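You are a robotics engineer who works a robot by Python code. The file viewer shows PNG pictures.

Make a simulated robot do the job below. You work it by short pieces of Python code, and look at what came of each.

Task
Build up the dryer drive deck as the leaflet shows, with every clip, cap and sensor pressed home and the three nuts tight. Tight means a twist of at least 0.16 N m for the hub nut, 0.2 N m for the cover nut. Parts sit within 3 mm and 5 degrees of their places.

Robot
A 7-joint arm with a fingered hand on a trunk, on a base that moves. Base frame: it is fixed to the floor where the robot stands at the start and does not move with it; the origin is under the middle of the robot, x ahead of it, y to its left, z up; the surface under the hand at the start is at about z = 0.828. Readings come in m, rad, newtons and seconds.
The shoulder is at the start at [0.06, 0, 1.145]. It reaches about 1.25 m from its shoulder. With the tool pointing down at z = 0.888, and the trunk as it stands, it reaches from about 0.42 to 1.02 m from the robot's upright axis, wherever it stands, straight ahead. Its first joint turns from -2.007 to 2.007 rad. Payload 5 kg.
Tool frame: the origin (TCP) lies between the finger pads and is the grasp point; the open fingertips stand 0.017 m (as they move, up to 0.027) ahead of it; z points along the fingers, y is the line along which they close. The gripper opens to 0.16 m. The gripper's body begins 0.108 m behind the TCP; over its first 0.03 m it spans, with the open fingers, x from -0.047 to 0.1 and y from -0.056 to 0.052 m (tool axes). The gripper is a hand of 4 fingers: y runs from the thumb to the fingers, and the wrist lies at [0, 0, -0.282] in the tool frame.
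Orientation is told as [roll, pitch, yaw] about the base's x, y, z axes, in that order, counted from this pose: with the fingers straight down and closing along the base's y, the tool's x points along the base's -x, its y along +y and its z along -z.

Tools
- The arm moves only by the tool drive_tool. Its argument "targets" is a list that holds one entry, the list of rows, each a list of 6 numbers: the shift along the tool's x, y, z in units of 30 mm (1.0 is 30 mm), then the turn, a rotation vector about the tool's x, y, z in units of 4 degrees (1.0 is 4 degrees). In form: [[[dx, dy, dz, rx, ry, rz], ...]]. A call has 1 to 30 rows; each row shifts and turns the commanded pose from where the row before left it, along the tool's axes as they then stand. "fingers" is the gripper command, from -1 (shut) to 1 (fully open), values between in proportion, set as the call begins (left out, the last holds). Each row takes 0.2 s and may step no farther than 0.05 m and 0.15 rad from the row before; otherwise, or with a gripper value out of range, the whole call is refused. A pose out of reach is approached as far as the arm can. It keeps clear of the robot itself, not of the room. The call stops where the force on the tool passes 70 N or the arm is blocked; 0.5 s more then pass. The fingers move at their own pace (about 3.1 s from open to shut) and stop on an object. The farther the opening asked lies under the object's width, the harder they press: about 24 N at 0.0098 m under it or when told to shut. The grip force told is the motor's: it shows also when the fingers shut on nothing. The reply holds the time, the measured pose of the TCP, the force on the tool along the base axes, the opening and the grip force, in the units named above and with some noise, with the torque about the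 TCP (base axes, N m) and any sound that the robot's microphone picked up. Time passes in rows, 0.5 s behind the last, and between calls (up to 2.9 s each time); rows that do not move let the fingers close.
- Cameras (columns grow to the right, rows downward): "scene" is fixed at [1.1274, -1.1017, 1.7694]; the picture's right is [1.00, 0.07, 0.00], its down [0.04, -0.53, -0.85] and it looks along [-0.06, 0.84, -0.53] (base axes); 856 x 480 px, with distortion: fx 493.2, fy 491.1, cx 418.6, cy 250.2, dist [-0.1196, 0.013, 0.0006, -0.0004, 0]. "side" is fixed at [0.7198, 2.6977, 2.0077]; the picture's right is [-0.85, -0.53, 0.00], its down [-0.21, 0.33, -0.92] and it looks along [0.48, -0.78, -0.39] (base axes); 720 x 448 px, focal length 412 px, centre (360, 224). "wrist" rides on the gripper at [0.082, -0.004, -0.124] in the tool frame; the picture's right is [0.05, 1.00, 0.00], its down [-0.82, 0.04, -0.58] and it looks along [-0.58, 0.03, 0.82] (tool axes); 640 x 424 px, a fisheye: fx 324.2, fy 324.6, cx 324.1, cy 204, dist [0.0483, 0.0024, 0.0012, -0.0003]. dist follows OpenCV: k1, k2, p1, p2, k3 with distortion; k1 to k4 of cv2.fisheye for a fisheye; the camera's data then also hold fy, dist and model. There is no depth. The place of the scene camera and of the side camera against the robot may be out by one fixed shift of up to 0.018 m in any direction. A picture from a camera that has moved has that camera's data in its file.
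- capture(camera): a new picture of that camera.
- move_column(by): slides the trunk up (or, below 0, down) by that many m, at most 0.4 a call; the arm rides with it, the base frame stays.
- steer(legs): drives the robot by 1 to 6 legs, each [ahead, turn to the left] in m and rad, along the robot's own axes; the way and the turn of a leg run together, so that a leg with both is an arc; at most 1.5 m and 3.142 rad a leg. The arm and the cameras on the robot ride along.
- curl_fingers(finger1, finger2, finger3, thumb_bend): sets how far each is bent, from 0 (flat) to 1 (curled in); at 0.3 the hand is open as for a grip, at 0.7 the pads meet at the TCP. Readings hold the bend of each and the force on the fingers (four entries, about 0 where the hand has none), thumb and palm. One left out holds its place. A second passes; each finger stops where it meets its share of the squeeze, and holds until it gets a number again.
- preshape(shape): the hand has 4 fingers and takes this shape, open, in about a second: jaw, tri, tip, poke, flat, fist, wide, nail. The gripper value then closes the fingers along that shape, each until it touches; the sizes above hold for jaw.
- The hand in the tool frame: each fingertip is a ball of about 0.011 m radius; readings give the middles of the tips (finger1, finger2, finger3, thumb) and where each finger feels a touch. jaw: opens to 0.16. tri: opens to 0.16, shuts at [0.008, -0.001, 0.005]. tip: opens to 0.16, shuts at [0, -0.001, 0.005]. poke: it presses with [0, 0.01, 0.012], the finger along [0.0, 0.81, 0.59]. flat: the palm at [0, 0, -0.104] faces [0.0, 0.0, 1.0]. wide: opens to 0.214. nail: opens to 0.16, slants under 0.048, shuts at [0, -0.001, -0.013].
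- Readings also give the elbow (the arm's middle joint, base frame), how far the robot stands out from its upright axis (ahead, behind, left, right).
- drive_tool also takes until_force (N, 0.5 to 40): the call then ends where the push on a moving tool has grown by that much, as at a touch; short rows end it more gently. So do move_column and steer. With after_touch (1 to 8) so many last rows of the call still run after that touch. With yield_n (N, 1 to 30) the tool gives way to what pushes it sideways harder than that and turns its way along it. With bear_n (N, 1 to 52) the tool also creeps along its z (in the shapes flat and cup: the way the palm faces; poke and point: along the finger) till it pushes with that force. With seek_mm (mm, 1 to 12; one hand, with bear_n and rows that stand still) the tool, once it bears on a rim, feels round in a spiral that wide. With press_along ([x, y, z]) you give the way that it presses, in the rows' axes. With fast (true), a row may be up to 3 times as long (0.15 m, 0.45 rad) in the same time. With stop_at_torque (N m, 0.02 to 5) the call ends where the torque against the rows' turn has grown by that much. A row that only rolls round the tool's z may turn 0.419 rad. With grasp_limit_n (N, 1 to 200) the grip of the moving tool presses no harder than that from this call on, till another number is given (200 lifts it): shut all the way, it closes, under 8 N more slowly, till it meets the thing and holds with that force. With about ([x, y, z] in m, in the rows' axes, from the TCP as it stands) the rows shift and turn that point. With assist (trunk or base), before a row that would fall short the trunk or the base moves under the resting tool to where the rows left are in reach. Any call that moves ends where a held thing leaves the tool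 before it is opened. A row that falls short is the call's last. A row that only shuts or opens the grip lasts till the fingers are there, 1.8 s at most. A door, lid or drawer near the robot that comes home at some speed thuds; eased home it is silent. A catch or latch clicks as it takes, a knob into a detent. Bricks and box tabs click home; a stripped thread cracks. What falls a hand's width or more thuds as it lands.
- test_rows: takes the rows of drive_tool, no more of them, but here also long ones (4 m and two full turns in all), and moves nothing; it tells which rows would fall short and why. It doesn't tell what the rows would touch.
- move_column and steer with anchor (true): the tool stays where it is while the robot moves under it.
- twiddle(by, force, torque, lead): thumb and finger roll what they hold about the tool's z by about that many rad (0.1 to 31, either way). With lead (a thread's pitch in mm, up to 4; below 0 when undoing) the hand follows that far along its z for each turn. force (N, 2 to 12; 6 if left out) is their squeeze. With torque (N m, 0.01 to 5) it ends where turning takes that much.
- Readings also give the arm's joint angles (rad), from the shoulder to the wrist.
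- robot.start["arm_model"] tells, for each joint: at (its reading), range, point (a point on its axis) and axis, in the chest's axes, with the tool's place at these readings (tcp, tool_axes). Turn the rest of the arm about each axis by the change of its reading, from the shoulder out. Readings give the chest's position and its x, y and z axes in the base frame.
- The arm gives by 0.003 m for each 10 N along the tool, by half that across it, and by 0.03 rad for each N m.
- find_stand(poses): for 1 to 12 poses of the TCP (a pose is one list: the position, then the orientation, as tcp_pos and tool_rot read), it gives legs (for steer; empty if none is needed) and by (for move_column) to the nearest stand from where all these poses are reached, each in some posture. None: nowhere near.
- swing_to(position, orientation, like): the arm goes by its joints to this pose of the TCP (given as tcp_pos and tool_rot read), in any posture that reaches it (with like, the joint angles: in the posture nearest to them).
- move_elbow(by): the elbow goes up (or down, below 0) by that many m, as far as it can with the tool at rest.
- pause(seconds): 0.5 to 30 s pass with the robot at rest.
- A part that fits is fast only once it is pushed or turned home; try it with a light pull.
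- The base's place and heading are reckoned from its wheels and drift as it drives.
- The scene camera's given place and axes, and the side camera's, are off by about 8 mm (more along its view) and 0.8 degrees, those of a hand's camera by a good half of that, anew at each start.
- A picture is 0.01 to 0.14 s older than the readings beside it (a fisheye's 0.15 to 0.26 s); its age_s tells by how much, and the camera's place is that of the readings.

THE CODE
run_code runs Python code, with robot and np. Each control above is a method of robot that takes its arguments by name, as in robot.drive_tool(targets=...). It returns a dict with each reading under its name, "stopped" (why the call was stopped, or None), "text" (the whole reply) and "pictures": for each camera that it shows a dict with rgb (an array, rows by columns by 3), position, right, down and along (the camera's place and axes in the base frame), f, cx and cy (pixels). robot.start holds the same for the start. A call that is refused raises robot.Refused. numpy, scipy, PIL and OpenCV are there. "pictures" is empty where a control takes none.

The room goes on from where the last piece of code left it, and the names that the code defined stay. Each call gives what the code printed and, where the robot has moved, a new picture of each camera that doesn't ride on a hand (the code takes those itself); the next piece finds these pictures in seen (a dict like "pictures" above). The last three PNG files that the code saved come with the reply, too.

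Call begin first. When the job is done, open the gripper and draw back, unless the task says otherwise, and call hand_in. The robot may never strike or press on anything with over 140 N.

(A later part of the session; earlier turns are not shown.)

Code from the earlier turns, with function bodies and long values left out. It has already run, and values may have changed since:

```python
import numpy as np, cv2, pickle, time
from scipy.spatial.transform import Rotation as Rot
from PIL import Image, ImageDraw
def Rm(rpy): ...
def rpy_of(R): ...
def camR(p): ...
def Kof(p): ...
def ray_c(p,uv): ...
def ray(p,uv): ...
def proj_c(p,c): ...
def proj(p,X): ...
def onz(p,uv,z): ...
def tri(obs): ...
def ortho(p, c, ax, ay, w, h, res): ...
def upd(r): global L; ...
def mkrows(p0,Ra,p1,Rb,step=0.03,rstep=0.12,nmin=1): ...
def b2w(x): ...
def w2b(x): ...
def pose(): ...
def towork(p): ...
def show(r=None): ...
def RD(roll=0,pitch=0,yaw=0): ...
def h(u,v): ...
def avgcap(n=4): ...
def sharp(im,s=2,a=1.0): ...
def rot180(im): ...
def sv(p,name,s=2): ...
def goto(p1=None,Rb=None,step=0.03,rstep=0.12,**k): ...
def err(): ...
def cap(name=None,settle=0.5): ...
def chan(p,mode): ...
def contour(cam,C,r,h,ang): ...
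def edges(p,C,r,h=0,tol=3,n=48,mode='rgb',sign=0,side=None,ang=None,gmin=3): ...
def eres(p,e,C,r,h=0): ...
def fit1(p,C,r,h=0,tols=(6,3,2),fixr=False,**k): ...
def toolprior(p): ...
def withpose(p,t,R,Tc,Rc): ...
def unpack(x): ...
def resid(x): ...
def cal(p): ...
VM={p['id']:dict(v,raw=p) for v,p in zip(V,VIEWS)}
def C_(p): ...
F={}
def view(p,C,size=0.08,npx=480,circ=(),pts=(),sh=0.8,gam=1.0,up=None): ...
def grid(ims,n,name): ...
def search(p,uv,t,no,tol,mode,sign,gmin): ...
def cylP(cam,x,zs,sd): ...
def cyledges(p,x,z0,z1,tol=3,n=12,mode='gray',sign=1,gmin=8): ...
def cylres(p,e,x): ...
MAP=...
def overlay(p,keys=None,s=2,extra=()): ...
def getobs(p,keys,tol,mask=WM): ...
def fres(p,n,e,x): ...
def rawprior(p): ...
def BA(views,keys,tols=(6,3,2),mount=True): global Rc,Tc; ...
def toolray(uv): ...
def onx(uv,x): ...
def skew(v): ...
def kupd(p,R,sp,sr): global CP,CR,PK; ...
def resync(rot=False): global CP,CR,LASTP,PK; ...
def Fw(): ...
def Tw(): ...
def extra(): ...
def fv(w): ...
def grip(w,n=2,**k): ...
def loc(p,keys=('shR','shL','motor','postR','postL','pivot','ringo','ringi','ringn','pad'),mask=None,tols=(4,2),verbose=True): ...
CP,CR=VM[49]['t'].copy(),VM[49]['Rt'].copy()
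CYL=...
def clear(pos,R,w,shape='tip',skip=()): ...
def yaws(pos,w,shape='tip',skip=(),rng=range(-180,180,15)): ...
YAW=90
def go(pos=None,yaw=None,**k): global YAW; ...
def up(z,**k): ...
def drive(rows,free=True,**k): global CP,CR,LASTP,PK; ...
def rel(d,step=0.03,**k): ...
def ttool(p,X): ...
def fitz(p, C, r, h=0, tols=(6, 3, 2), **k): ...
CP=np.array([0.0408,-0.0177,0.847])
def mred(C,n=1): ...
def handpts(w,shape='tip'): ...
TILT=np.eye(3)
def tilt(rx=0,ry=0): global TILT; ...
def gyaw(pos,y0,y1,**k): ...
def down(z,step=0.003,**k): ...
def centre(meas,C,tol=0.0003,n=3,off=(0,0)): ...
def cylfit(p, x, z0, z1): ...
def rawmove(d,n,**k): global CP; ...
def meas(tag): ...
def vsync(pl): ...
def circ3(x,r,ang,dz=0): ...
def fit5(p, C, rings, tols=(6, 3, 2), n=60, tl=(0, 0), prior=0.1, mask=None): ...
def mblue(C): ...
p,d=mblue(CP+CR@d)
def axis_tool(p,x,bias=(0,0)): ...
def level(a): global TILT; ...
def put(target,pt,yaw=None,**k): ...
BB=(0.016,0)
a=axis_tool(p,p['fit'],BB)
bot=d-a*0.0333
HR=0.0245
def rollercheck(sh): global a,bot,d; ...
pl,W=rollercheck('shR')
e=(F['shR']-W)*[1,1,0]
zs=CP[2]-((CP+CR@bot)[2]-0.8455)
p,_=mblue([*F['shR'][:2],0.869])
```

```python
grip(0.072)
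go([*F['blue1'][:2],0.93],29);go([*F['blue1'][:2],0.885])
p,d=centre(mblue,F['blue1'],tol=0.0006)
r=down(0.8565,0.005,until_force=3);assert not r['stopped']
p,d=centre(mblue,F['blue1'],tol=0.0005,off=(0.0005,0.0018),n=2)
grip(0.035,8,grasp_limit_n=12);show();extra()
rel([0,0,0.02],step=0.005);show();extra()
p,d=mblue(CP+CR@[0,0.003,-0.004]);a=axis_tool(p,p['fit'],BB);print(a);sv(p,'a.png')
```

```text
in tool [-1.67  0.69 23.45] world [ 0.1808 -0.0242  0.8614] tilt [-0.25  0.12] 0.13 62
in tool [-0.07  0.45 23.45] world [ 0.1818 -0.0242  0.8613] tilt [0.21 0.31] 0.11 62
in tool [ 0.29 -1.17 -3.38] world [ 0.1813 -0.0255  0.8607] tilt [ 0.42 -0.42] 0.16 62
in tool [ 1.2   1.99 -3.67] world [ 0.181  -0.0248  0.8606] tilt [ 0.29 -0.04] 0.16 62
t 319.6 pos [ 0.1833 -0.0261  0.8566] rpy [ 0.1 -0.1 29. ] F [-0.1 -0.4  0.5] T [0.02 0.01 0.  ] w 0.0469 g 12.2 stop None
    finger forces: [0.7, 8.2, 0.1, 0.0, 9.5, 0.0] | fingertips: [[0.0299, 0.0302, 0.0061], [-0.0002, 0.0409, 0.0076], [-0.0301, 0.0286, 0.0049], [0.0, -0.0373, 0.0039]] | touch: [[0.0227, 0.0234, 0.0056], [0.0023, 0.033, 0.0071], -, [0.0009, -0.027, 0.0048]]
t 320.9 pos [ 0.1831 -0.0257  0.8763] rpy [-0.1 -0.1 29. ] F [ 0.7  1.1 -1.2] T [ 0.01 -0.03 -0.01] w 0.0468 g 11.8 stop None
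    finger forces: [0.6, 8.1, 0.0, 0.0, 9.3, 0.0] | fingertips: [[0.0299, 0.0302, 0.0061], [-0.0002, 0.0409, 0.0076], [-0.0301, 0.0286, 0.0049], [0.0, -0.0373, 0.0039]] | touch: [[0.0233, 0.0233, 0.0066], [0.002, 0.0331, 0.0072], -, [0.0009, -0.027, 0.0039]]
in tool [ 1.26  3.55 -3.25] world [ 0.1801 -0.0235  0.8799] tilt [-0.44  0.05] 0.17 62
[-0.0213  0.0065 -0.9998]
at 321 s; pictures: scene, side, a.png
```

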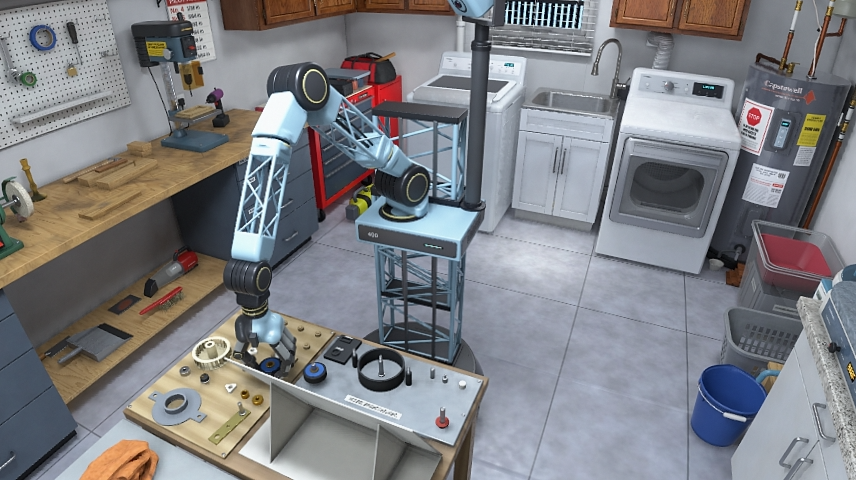

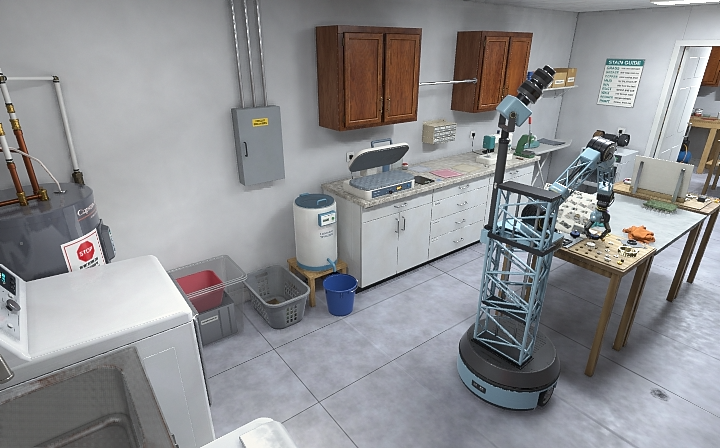

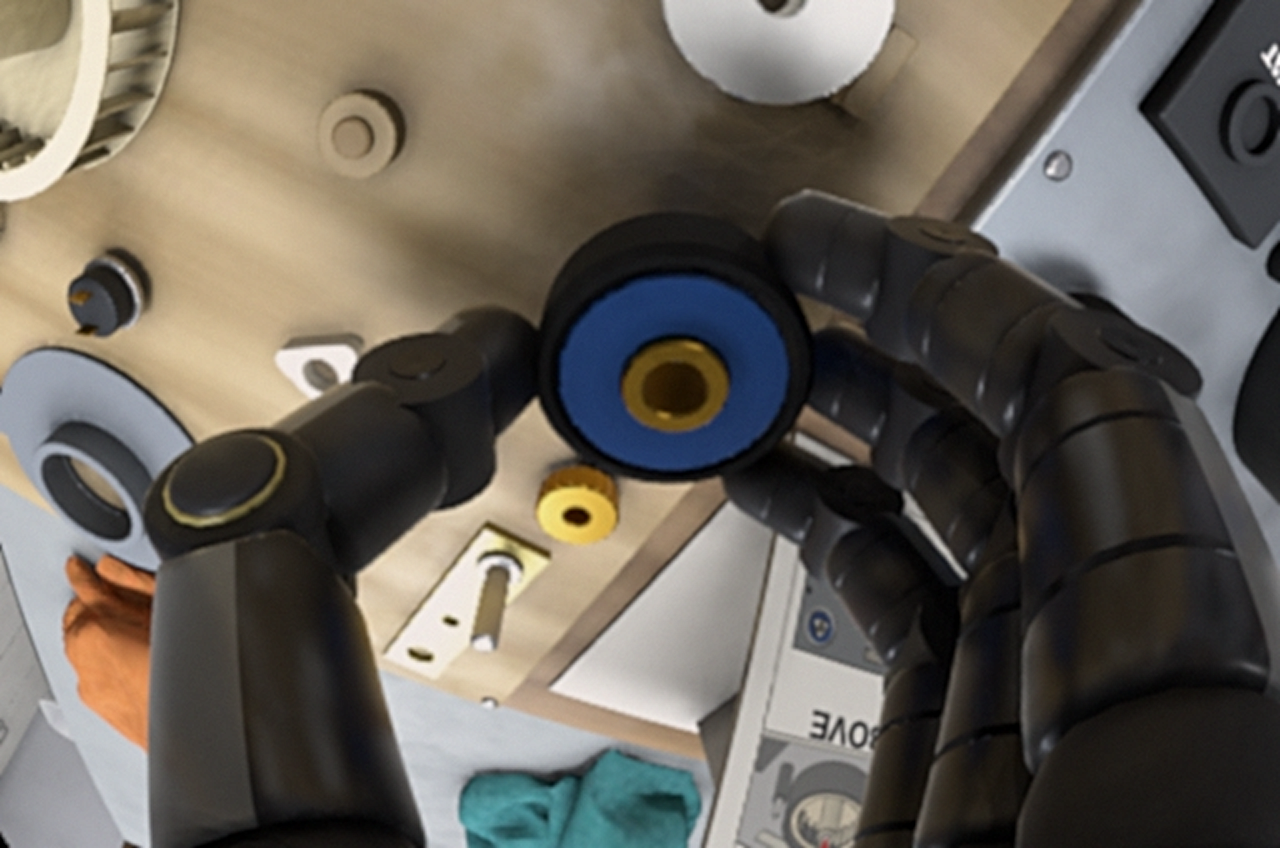

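```python
BB=(0.006,0);a=axis_tool(p,p['fit'],BB);level(a);bot=d-a*HR
del CYL['blue1'];CYL['peg7']=[*F['blue1'][:2],.01,.84]
up(0.96);go([0.13,0.2,0.96],0);put([*F['shL'][:2],0.925],bot,-15);put([*F['shL'][:2],0.899],bot)
pl,W=rollercheck('shL')
e=(F['shL']-W)*[1,1,0];rel(e*0.8-[0,0,0.004])
pl,W=rollercheck('shL')
e=(F['shL']-W)*[1,1,0];rel(e*0.6-[0,0,0.001])
zs=CP[2]-((CP+CR@bot)[2]-0.8455);print('seat z',zs)
down(zs-0.005,0.003,until_force=4);show();extra()
p,d2=mblue(CP+CR@d);sv(p,'a.png')
```

```text
in tool [ 1.38  3.69 -2.95] world [0.1288 0.4323 0.9228] tilt [-0.58 -0.74] 0.13 62
loc [-0.04  0.53  0.44 -1.33 -0.12 -0.57] [('motor', 24), ('postL', 18), ('ringo', 9), ('ringi', 13), ('ringn', 12)]
axis [-0.007  0.01   1.   ] bottom-shaft [-1.26  0.87 10.  ] tool-CP [-0.67  0.55  0.48]
in tool [ 1.47  3.66 -3.06] world [0.1299 0.4313 0.9196] tilt [-0.66 -0.79] 0.11 62
loc [-0.04  0.18  0.21 -0.8  -0.05 -0.5 ] [('motor', 22), ('postL', 16), ('ringo', 8), ('ringi', 12), ('ringn', 12)]
axis [-0.008  0.011  1.   ] bottom-shaft [-0.17 -0.47  6.6 ] tool-CP [-0.27  0.11  0.54]
seat z 0.8669348586690406
STOP stopped in row 18: the force on the tool changed by as much as was asked; the commanded pose now lies on the row's line, as far along as the tool got
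t 333.9 pos [0.1316 0.4276 0.8662] rpy [  0.3  -0.6 -15.2] F [-0.9 -1.9  0. ] T [ 0.01 -0.02  0.01] w 0.0472 g 11.5 stop stopped in row 18: the force on the tool changed by as much as was asked; the commanded pose now lies on the row's line, as far along as the tool got
    finger forces: [1.0, 9.4, 0.0, 0.0, 11.2, 0.0] | fingertips: [[0.0299, 0.0302, 0.0061], [0.0006, 0.0399, 0.0071], [-0.0301, 0.0286, 0.0049], [0.0, -0.0373, 0.0039]] | touch: [[0.023, 0.0232, 0.0065], [0.0018, 0.0324, 0.0075], -, [0.0011, -0.0274, 0.0042]] | stopped in row 18: the force on the tool changed by as much as was asked; the commanded pose now lies on the row's line, as far along as the tool got
in tool [ 2.03  3.37 -3.58] world [0.1295 0.4316 0.8698] tilt [-0.82 -1.61] 0.14 62
at 334 s; pictures: scene, side, a.png
```

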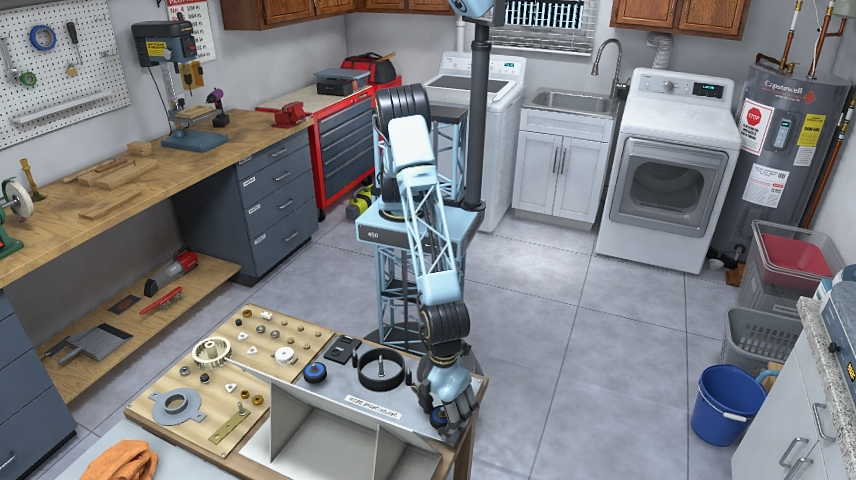

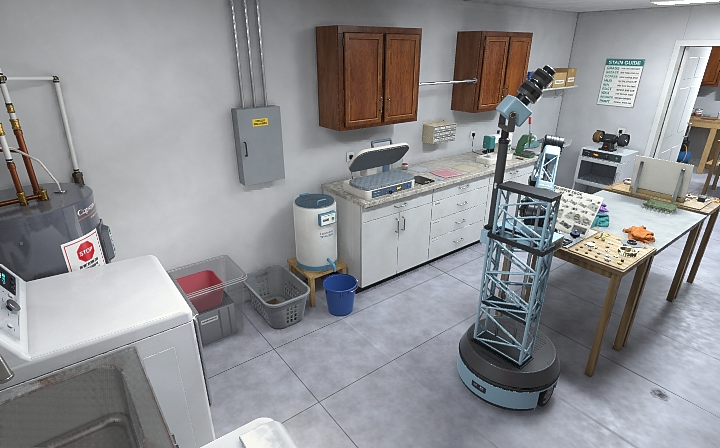

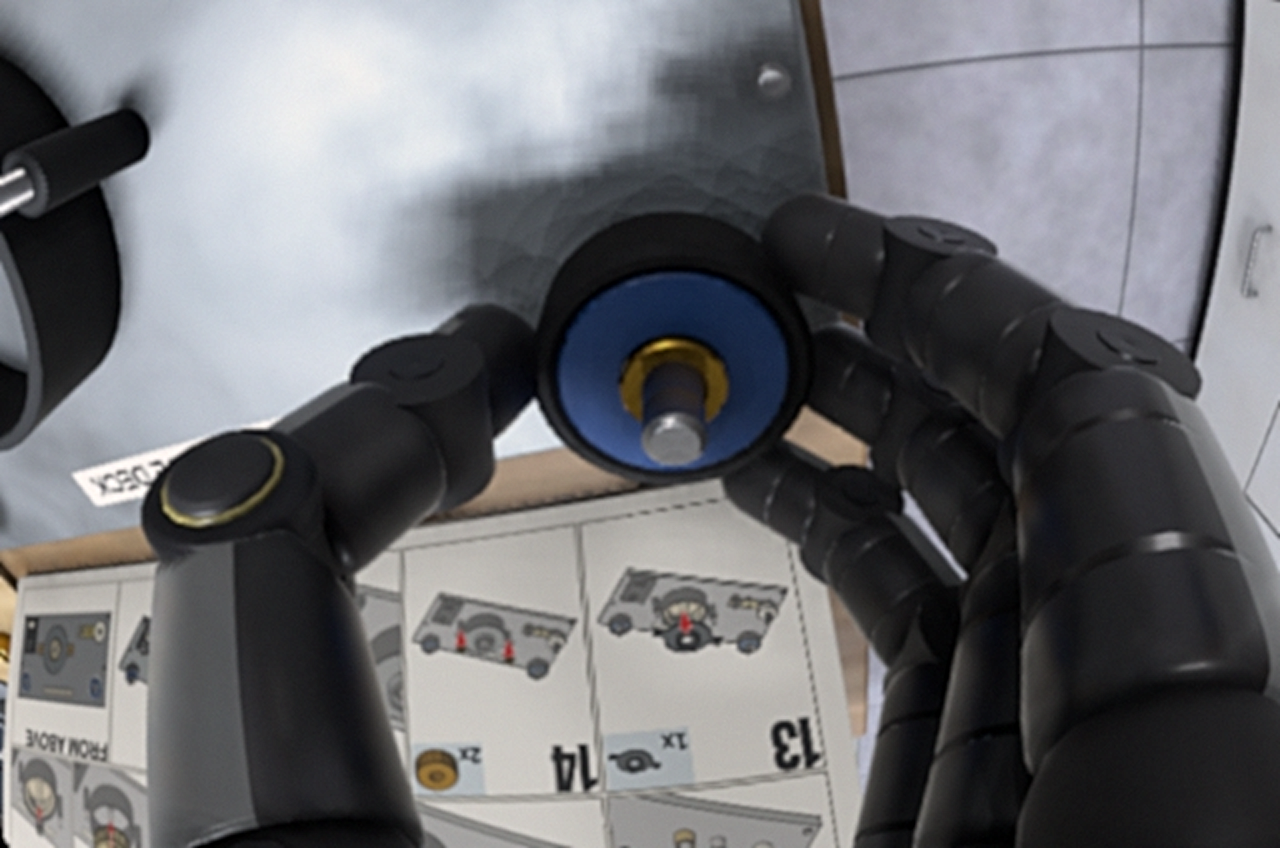

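```python
grip(0.076,6);show();up(0.94,step=0.02)
p,_=mblue([*F['shL'][:2],0.869])
CYL['rolL']=[*F['shL'][:2],.03,.871];tilt(0)
MAP['rolL']=['circ',[*F['shL'][:2],0.8697,0.0239],dict(mode='blue',sign=-1,gmin=6)];MAP['rolR']=['circ',[*F['shR'][:2],0.8697,0.0239],dict(mode='blue',sign=-1,gmin=6)]
_hp=handpts
def handpts(w,shape='tip'):
    if shape!='nail': return _hp(w,shape)
    P=[];hw=w/2
    def seg(a,b,r,n=4):
        for t in np.linspace(0,1,n): P.append(np.r_[np.array(a)*(1-t)+np.array(b)*t,r])
    seg([0,hw+.011,-.0125],[0,hw+.032,-.0245],.011);seg([0,hw+.032,-.0245],[0,.057+hw*.55,-.058],.013);seg([0,.057+hw*.55,-.058],[0,.045,-.104],.014)
    for x in(.03,-.03): seg([x,.123,-.013],[x,.045,-.104],.012,8);seg([x,.123,-.013],[x,.104,.002],.011,3);seg([x,.095,.004],[x,.104,.002],.011,2)
    seg([0,-hw-.013,-.0145],[0,-hw-.035,-.0222],.013);seg([0,-hw-.035,-.0222],[0,-.06-hw*.55,-.058],.016);seg([0,-.06-hw*.55,-.058],[0,-.04,-.11],.02)
    P.append([0.082,0,-0.13,0.03])
    for x in(-.03,.03):
        for y in(-.04,.04): P.append([x,y,-.125,.02])
    return np.array(P)
for n in('st1','st2'):
    xs=[]
    for v in [VM[i] for i in(15,16,17,20,25,26,27)]:
        e=fit1(v,[*F[n][:2],0.8400],0.0138,0.002,mode='rb',sign=1)
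        if e is not None: xs.append(e['x'])
    print(n,np.array(xs)*1000);F[n]=np.r_[np.median(xs,0)[:2],0.840]
    yaws([*F[n][:2],0.829],0.038,'nail',skip=[n],rng=range(60,130,10))
go([0.08,0.2,0.97],30);go([*F['st1'][:2],0.93],90)
upd(robot.preshape(shape='nail'));grip(0.038,8);extra()
go([*F['st1'][:2],0.86])
p=cal(cap());sv(p,'a.png');extra()
```

```text
t 336.7 pos [0.1317 0.4279 0.8664] rpy [  0.3  -0.6 -15.2] F [-0.6  0.2 -0.4] T [0.03 0.01 0.  ] w 0.0756 g 0.0 stop None
in tool [ 2.03  3.63 70.73] world [0.1302 0.4318 0.8696] tilt [-0.4  -0.83] 0.09 62
st1 [[  42.6381 -127.3051   13.7869]
 [  42.7875 -127.3602   13.8602]
 [  42.8474 -127.1933   13.748 ]
 [  42.9611 -127.3529   13.7895]
 [  42.7222 -127.5518   13.6697]
 [  42.7169 -127.1081   13.9972]
 [  42.8052 -127.3364   13.8113]]
60:3(peg2) 70:2(peg2) 80:3(clipB) 90:0(peg3) 100:-1(peg3) 110:-1(fuse) 120:-11(fuse)
st2 [[  43.6488 -179.0888   13.804 ]
 [  43.9176 -179.0898   13.7683]
 [  43.8544 -178.8606   13.5127]
 [  43.9257 -179.1073   13.8435]
 [  43.6714 -179.1583   13.8737]
 [  43.9895 -179.0386   13.7209]
 [  43.8753 -179.1009   13.5052]]
60:-3(clipA) 70:-3(clipA) 80:0(clipA) 90:-4(fuse) 100:-8(fuse) 110:-9(fuse) 120:-9(fuse)
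    finger forces: [0.0, 0.1, 0.1, 0.1, 0.0, 0.1] | fingertips: [[0.0301, 0.1222, -0.0126], [0.0003, 0.029, -0.0123], [-0.0296, 0.1244, -0.0148], [-0.0005, -0.0319, -0.0135]]
    finger forces: [0.0, 0.0, 0.0, 0.0, 0.0, 0.0] | fingertips: [[0.0301, 0.1222, -0.0126], [0.0003, 0.029, -0.0123], [-0.0296, 0.1244, -0.0148], [-0.0005, -0.0319, -0.0135]]
at 350 s; pictures: scene, side, a.png
```

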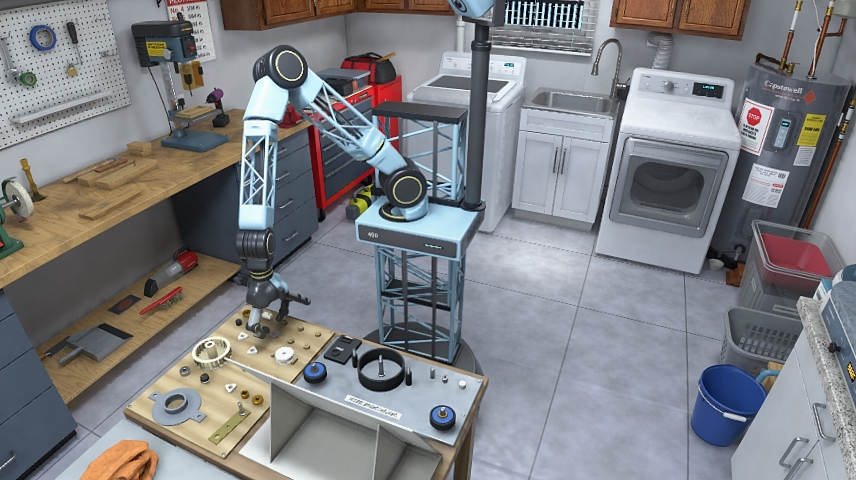

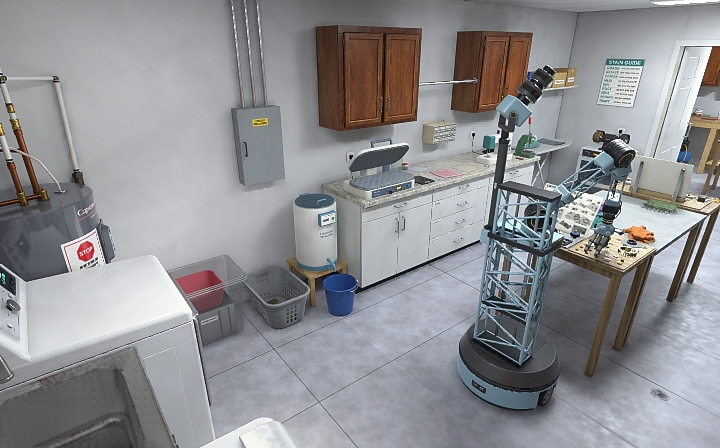

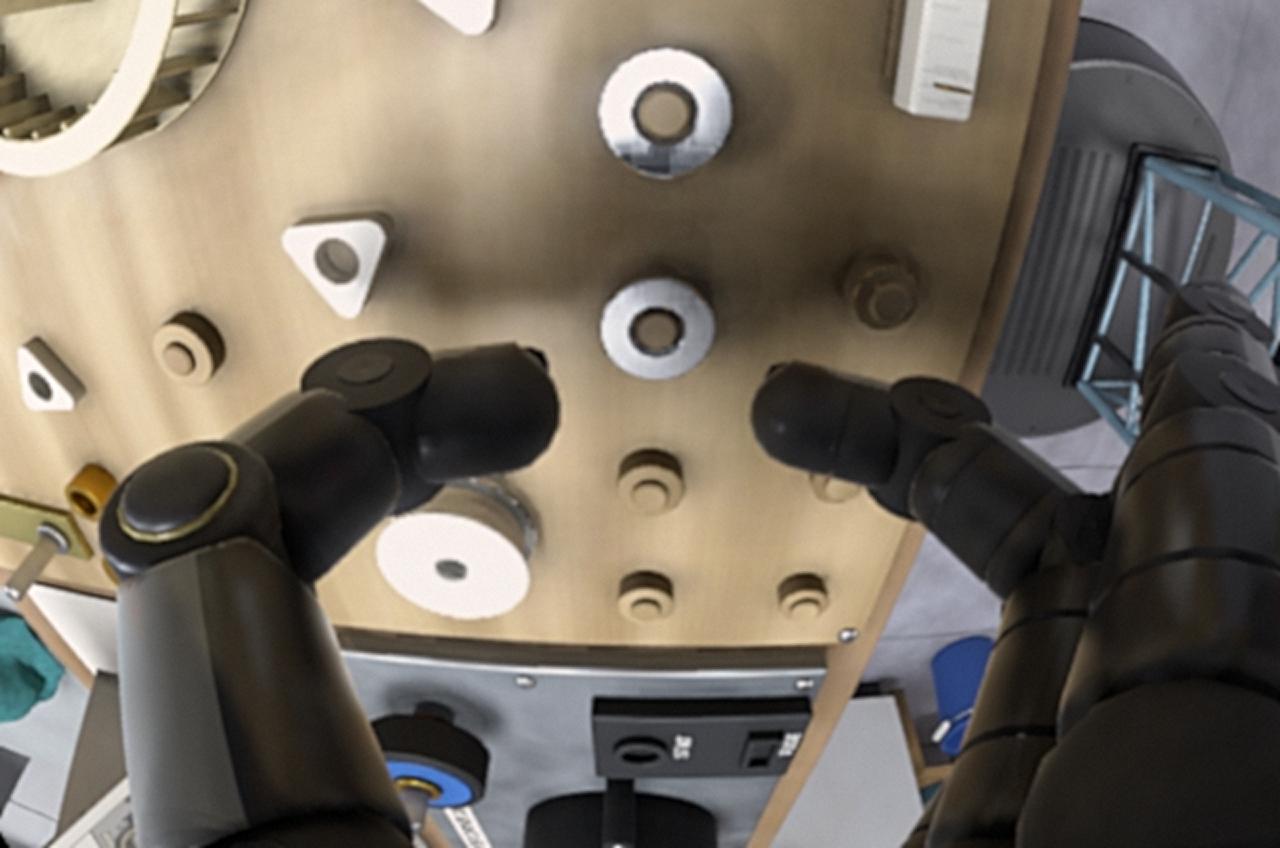

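```python
def mring(C,r,h,mode,sign,fixz=False,side=None,tols=(6,3,2)):
    p=cal(cap())
    if fixz:
        e=fit1(p,C,r,h,mode=mode,sign=sign,side=side,tols=tols);x=np.r_[e['x'][:2],C[2]];m=np.median(abs(e['res']));n=len(e['res']);print('r',round(e['x'][2]*1000,2),end=' ')
    else: x,m,n=fitz(p,C,r,h,mode=mode,sign=sign,side=side,tols=tols)
    d=ttool(p,x);p['fit']=x;print('in tool',(d*1000).round(2),'world',x,round(m,2),n);return p,d
msteel=lambda C:mring(C,0.01385,0.002,'rb',1)
go([*F['st1'][:2],0.85],78);grip(0.035,3)
down(0.838,0.005,until_force=2)
p,d=centre(msteel,F['st1'],tol=0.0004)
down(0.823,0.001,until_force=2);show();extra()
p,d=msteel(F['st1']);extra();sv(p,'a.png')
```

```text
in tool [-3.16  1.03  2.14] world [ 0.0429 -0.1249  0.8359] 0.23 48
in tool [ 0.51 -0.55  3.45] world [ 0.0429 -0.1251  0.8353] 0.36 46
in tool [-1.54  0.17  4.99] world [ 0.043  -0.124   0.8338] 0.24 46
STOP stopped in row 15: the force on the tool changed by as much as was asked; the commanded pose now lies on the row's line, as far along as the tool got
t 359.8 pos [ 0.0441 -0.1208  0.8259] rpy [ 0.  -0.1 77.9] F [-0.   1.9  1.6] T [-0.01 -0.   -0.01] w 0.0353 g 0.0 stop stopped in row 15: the force on the tool changed by as much as was asked; the commanded pose now lies on the row's line, as far along as the tool got
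    finger forces: [0.1, 0.3, 0.0, 0.0, 0.4, 0.1] | fingertips: [[0.03, 0.1254, -0.0144], [0.0003, 0.0283, -0.0122], [-0.0296, 0.1244, -0.0148], [0.0002, -0.0298, -0.0149]] | touch: [-, [-0.0008, 0.021, -0.0007], -, [-0.0001, -0.0293, -0.0003]] | stopped in row 15: the force on the tool changed by as much as was asked; the commanded pose now lies on the row's line, as far along as the tool got
in tool [ 1.38  0.38 -8.24] world [ 0.0433 -0.1234  0.835 ] 0.24 46
    finger forces: [0.0, 1.3, 0.0, 0.1, 0.1, 0.0] | fingertips: [[0.03, 0.1254, -0.0144], [0.0003, 0.0283, -0.0122], [-0.0296, 0.1244, -0.0148], [0.0002, -0.0298, -0.0149]] | touch: [-, [0.0008, 0.0211, -0.0012], -, -]
at 360 s; pictures: scene, side, a.png
```

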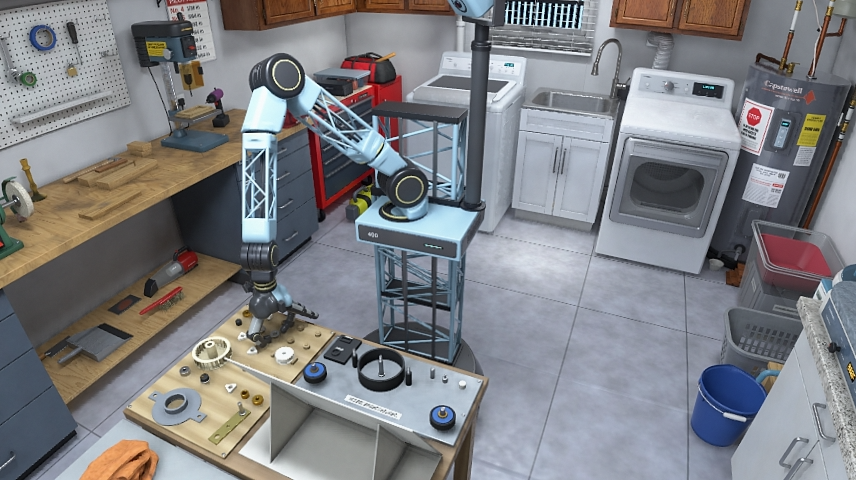

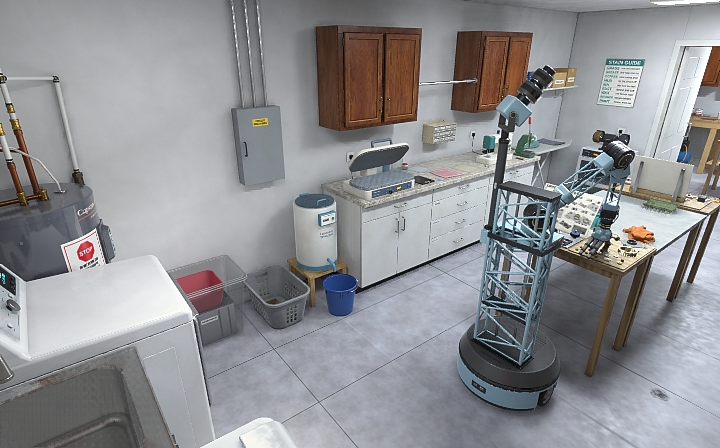

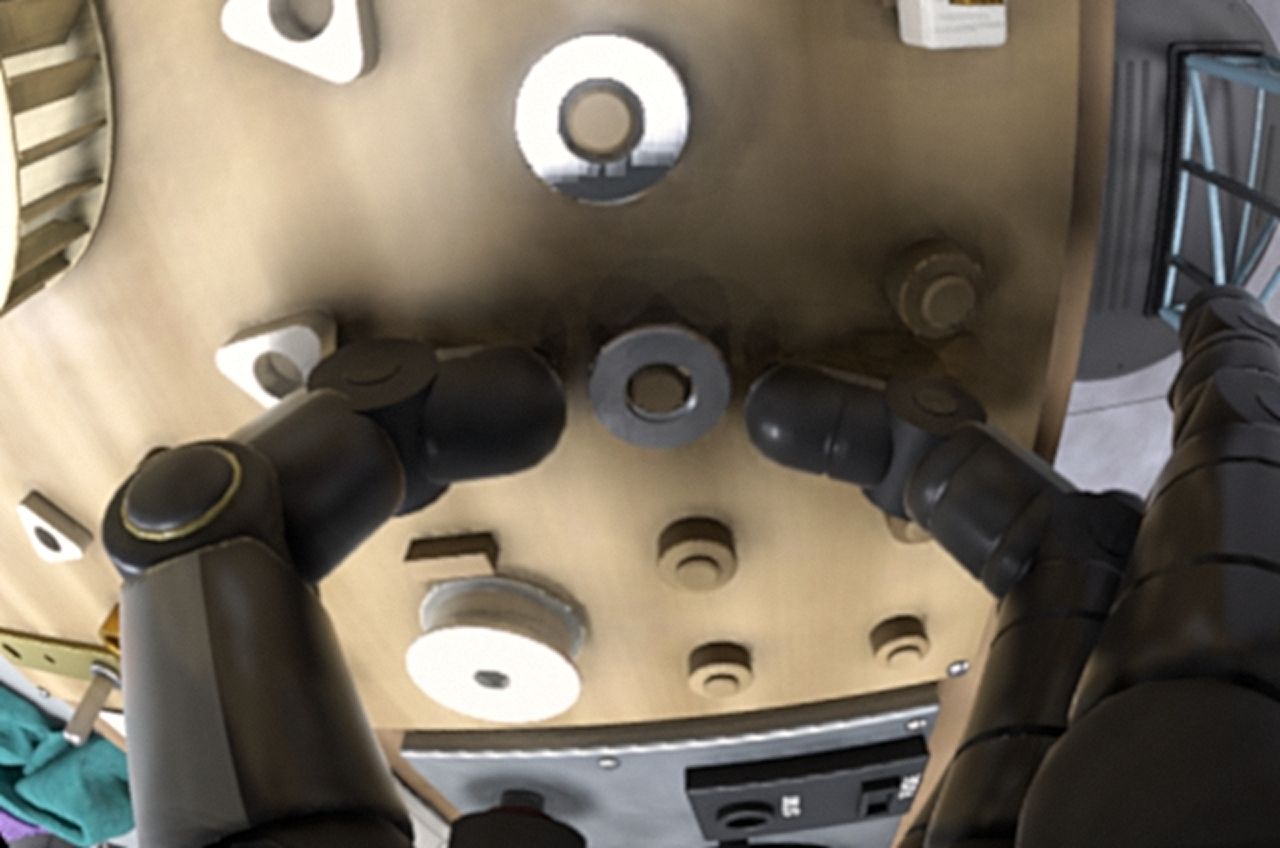

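```python
msteel=lambda C:mring(C,0.01385,0.002,'rb',1,fixz=True)
rel([0,0,0.003]);go([*F['st1'][:2],0.830])
p,d=centre(msteel,F['st1'],tol=0.0004)
down(0.823,0.001,until_force=1.5);show();extra()
rel([0,0,0.0007]);p,d=msteel(F['st1']);extra()
grip(0.02,6,grasp_limit_n=5);show();extra()
p0=cal(cap())
rel([0,0,0.012],step=0.003);show();extra()
p=cal(cap());sv(p,'a.png')
grid([view(q,q['t']+q['Rt']@[0,0,-0.012],0.06,600,gam=0.7) for q in(p0,p)],2,'b.png')
```

```text
r 13.32 in tool [ 0.45  0.04 -9.51] world [ 0.0423 -0.1277  0.84  ] 0.24 46
r 13.28 in tool [  0.13   0.77 -10.24] world [ 0.0425 -0.1275  0.84  ] 0.36 47
r 13.28 in tool [-0.92  0.13 -9.88] world [ 0.042  -0.1268  0.84  ] 0.29 45
STOP stopped in row 5: the force on the tool changed by as much as was asked; the commanded pose now lies on the row's line, as far along as the tool got
t 365.8 pos [ 0.0414 -0.1265  0.8264] rpy [ 0.  -0.1 77.9] F [-0.9  0.2 -0.1] T [ 0.02  0.01 -0.01] w 0.0346 g 0.0 stop stopped in row 5: the force on the tool changed by as much as was asked; the commanded pose now lies on the row's line, as far along as the tool got
    finger forces: [0.0, 0.2, 0.1, 0.0, 0.0, 0.0] | fingertips: [[0.03, 0.1254, -0.0144], [0.0001, 0.0285, -0.0108], [-0.0296, 0.1244, -0.0148], [0.0002, -0.0298, -0.0149]] | stopped in row 5: the force on the tool changed by as much as was asked; the commanded pose now lies on the row's line, as far along as the tool got
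r 13.28 in tool [  0.95  -0.64 -11.88] world [ 0.0425 -0.128   0.84  ] 0.19 45
    finger forces: [0.0, 0.0, 0.0, 0.1, 0.0, 0.1] | fingertips: [[0.03, 0.1254, -0.0144], [0.0001, 0.0285, -0.0108], [-0.0296, 0.1244, -0.0148], [0.0002, -0.0298, -0.0149]]
t 368.9 pos [ 0.0412 -0.127   0.829 ] rpy [ 0.1 -0.1 77.9] F [-1.5  0.   2. ] T [-0.02  0.13  0.01] w 0.0229 g 5.5 stop None
    finger forces: [1.1, 3.4, 0.5, 0.0, 3.3, 0.0] | fingertips: [[0.0292, 0.1031, -0.0003], [0.0011, 0.0193, -0.012], [-0.03, 0.1091, -0.0012], [-0.0004, -0.0264, -0.0153]] | touch: [[0.0291, 0.1003, 0.0092], [0.0002, 0.0116, -0.0124], [-0.0315, 0.0989, 0.0009], [0.0003, -0.0152, -0.0111]]
t 370.9 pos [ 0.043  -0.126   0.8388] rpy [ 0.  -0.1 77.9] F [-1.2  0.  -1.2] T [ 0.02  0.01 -0.01] w 0.0196 g 1.1 stop None
    finger forces: [0.0, 1.6, 0.0, 0.1, 2.1, 0.0] | fingertips: [[0.0302, 0.1107, -0.0043], [-0.0001, 0.0192, -0.0124], [-0.0299, 0.1165, -0.0071], [0.0001, -0.0246, -0.0136]] | touch: [-, [0.0001, 0.0095, -0.009], -, [0.0012, -0.0159, -0.003]]
at 371 s; pictures: scene, side, a.png, b.png
```

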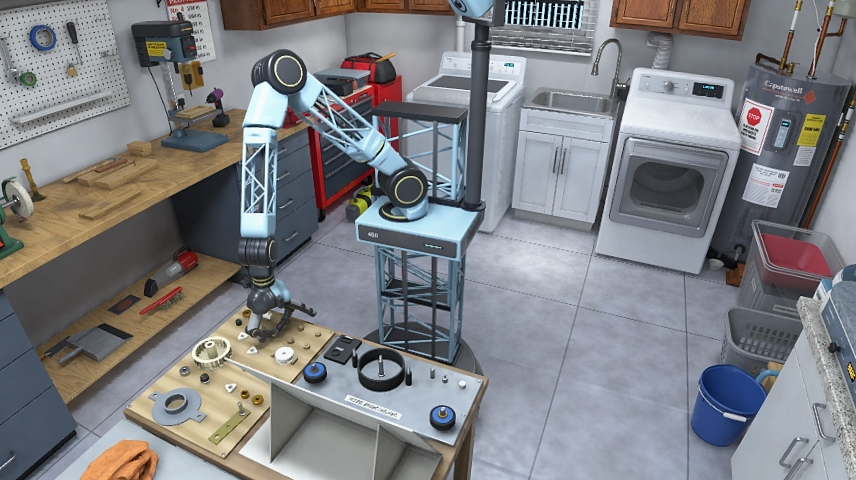

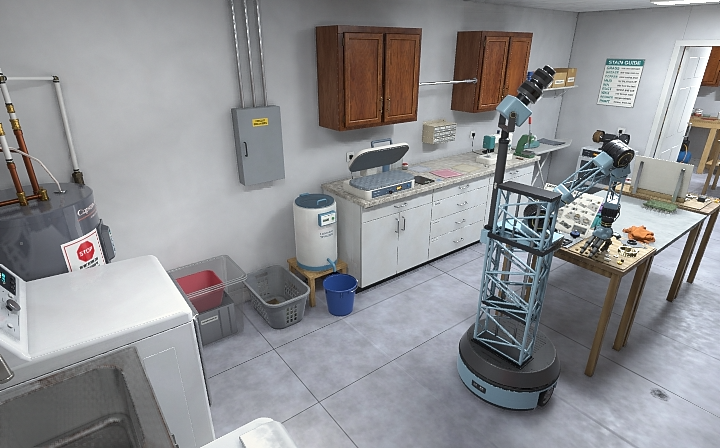

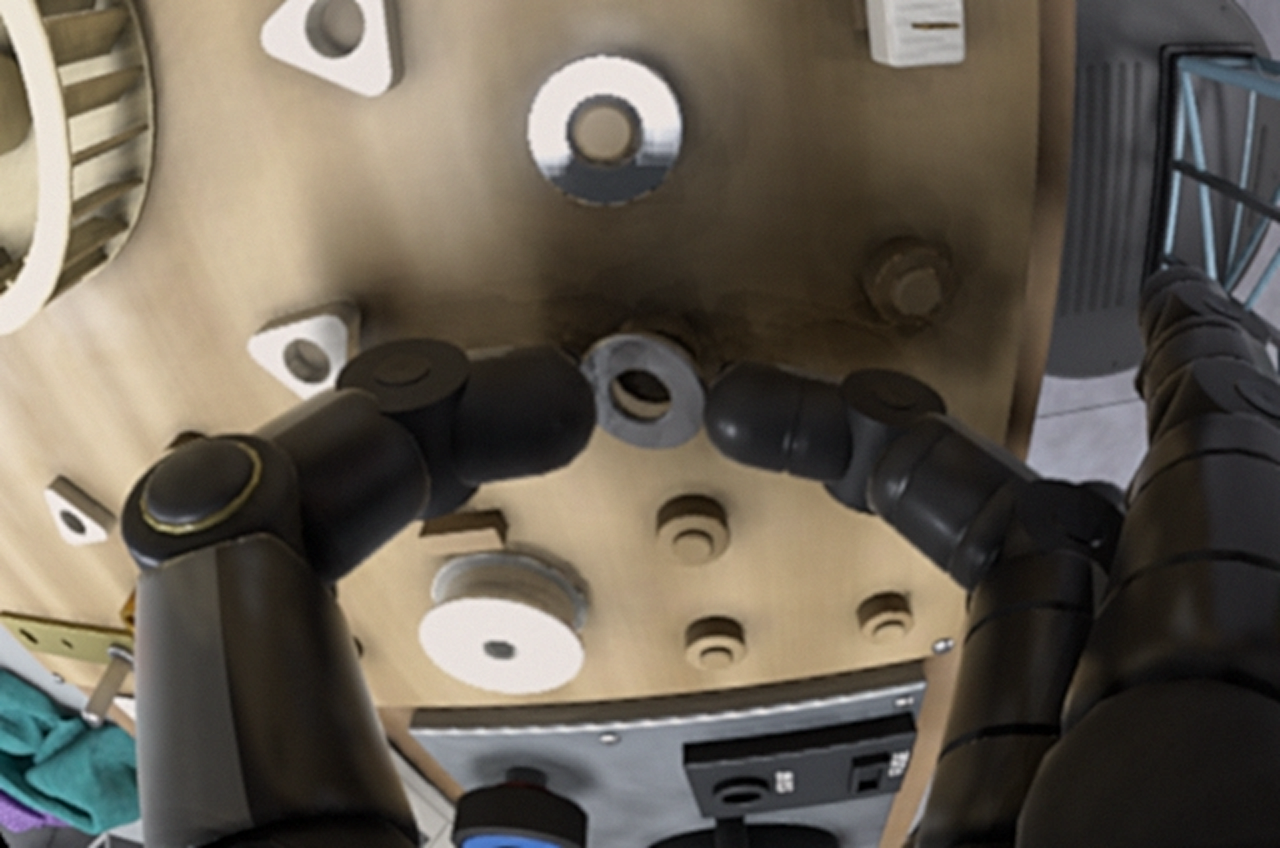

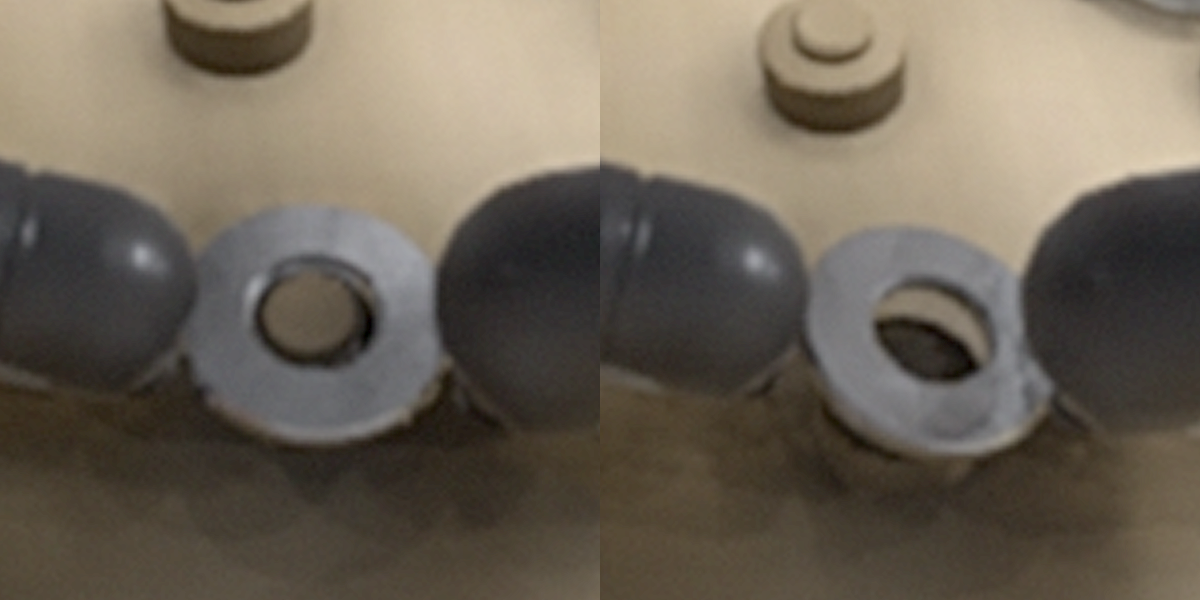

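```python
upd(robot.pause(seconds=0.5));show();extra()
p=cal(cap())
x,m,n=fit5(p,p['t']+p['Rt']@[0,-0.003,-0.007],[(0.0135,0,'rgb',0,None)],tl=(0,0.25),tols=(8,5,2));print(x,m,ttool(p,x[:3])*1000,np.degrees(x[3:]))
Image.fromarray(view(p,p['t']+p['Rt']@[0,0,-0.008],0.05,700,gam=0.7,pts=circ3(x,0.0135,np.arange(16)*np.pi/8))).save('b.png')
```

```text
t 371.9 pos [ 0.0428 -0.1262  0.8387] rpy [ 0.  -0.1 77.9] F [-0.3 -0.7 -0.1] T [0.02 0.01 0.  ] w 0.0197 g 0.7 stop None
    finger forces: [0.1, 0.7, 0.0, 0.0, 0.9, 0.0] | fingertips: [[0.0294, 0.12, -0.0102], [-0.0001, 0.0192, -0.0124], [-0.0302, 0.1204, -0.0109], [-0.0002, -0.0248, -0.0143]] | touch: [-, [-0.0002, 0.0094, -0.0093], -, [0.0013, -0.0161, -0.0024]]
[ 0.0456 -0.1298  0.8499  0.0233  0.3491] 0.24100319310937718 [  2.39    -3.8913 -10.0892] [ 1.3338 20.0013]
at 372 s; pictures: scene, side, b.png
```

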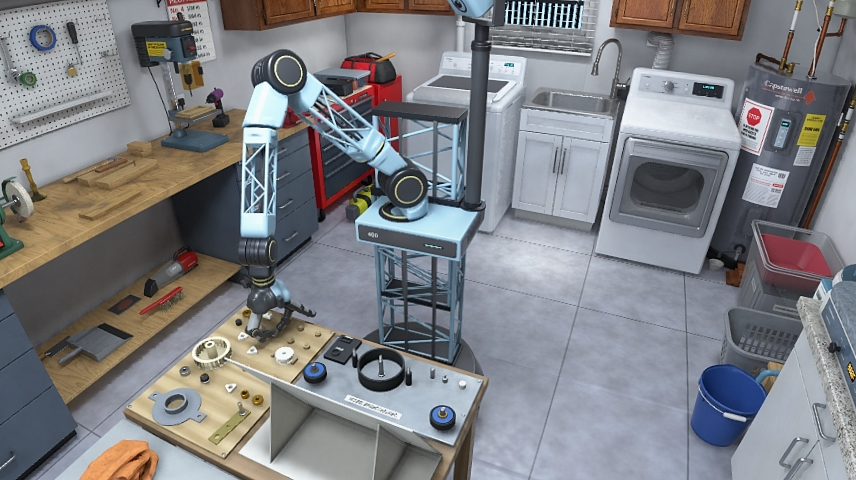

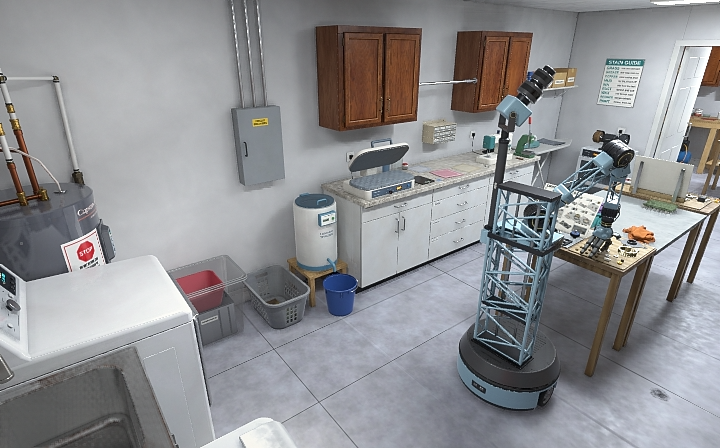

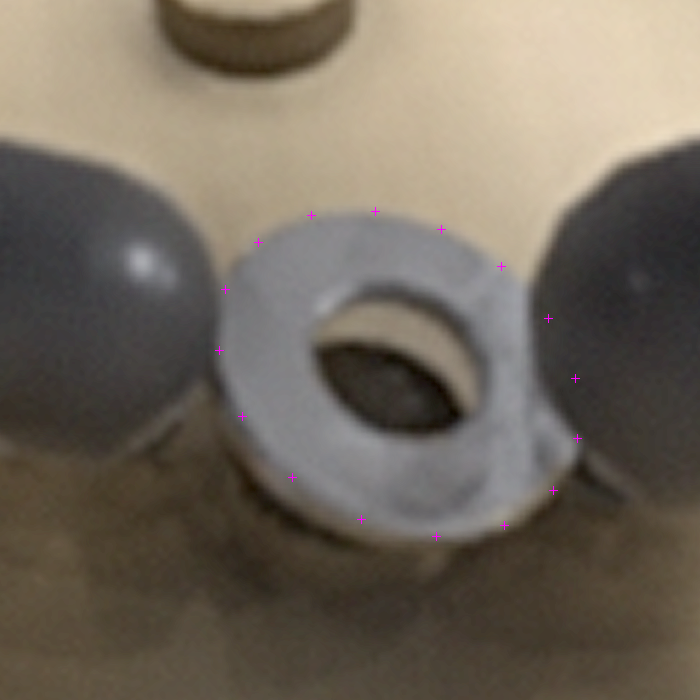

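```python
rel([-0.0024,0.0,0]);rel([0,0,-0.0075],step=0.001,until_force=1.5);show();extra()
p0=cal(cap())
grip(0.036,4);rel([0,0,0.015],step=0.005)
p,d=msteel(F['st1'])
grid([view(q,F['st1'],0.06,600,gam=0.7) for q in(p0,p)],2,'b.png')
```

```text
STOP stopped in row 8: the force on the tool changed by as much as was asked; the commanded pose now lies on the row's line, as far along as the tool got
t 375.2 pos [ 0.0407 -0.127   0.8356] rpy [ 0.  -0.1 77.9] F [ 0.4 -0.6  1. ] T [0.01 0.01 0.01] w 0.0199 g 0.8 stop stopped in row 8: the force on the tool changed by as much as was asked; the commanded pose now lies on the row's line, as far along as the tool got
    finger forces: [0.1, 1.0, 0.1, 0.0, 1.6, 0.0] | fingertips: [[0.0303, 0.1222, -0.012], [-0.0001, 0.0192, -0.0124], [-0.0302, 0.1191, -0.01], [0.0, -0.0244, -0.0148]] | touch: [-, [-0.0002, 0.0094, -0.0091], -, [0.0003, -0.0162, -0.0033]] | stopped in row 8: the force on the tool changed by as much as was asked; the commanded pose now lies on the row's line, as far along as the tool got
r 13.42 in tool [-0.41 -3.    9.16] world [ 0.0419 -0.127   0.84  ] 0.33 47
at 380 s; pictures: scene, side, b.png
```

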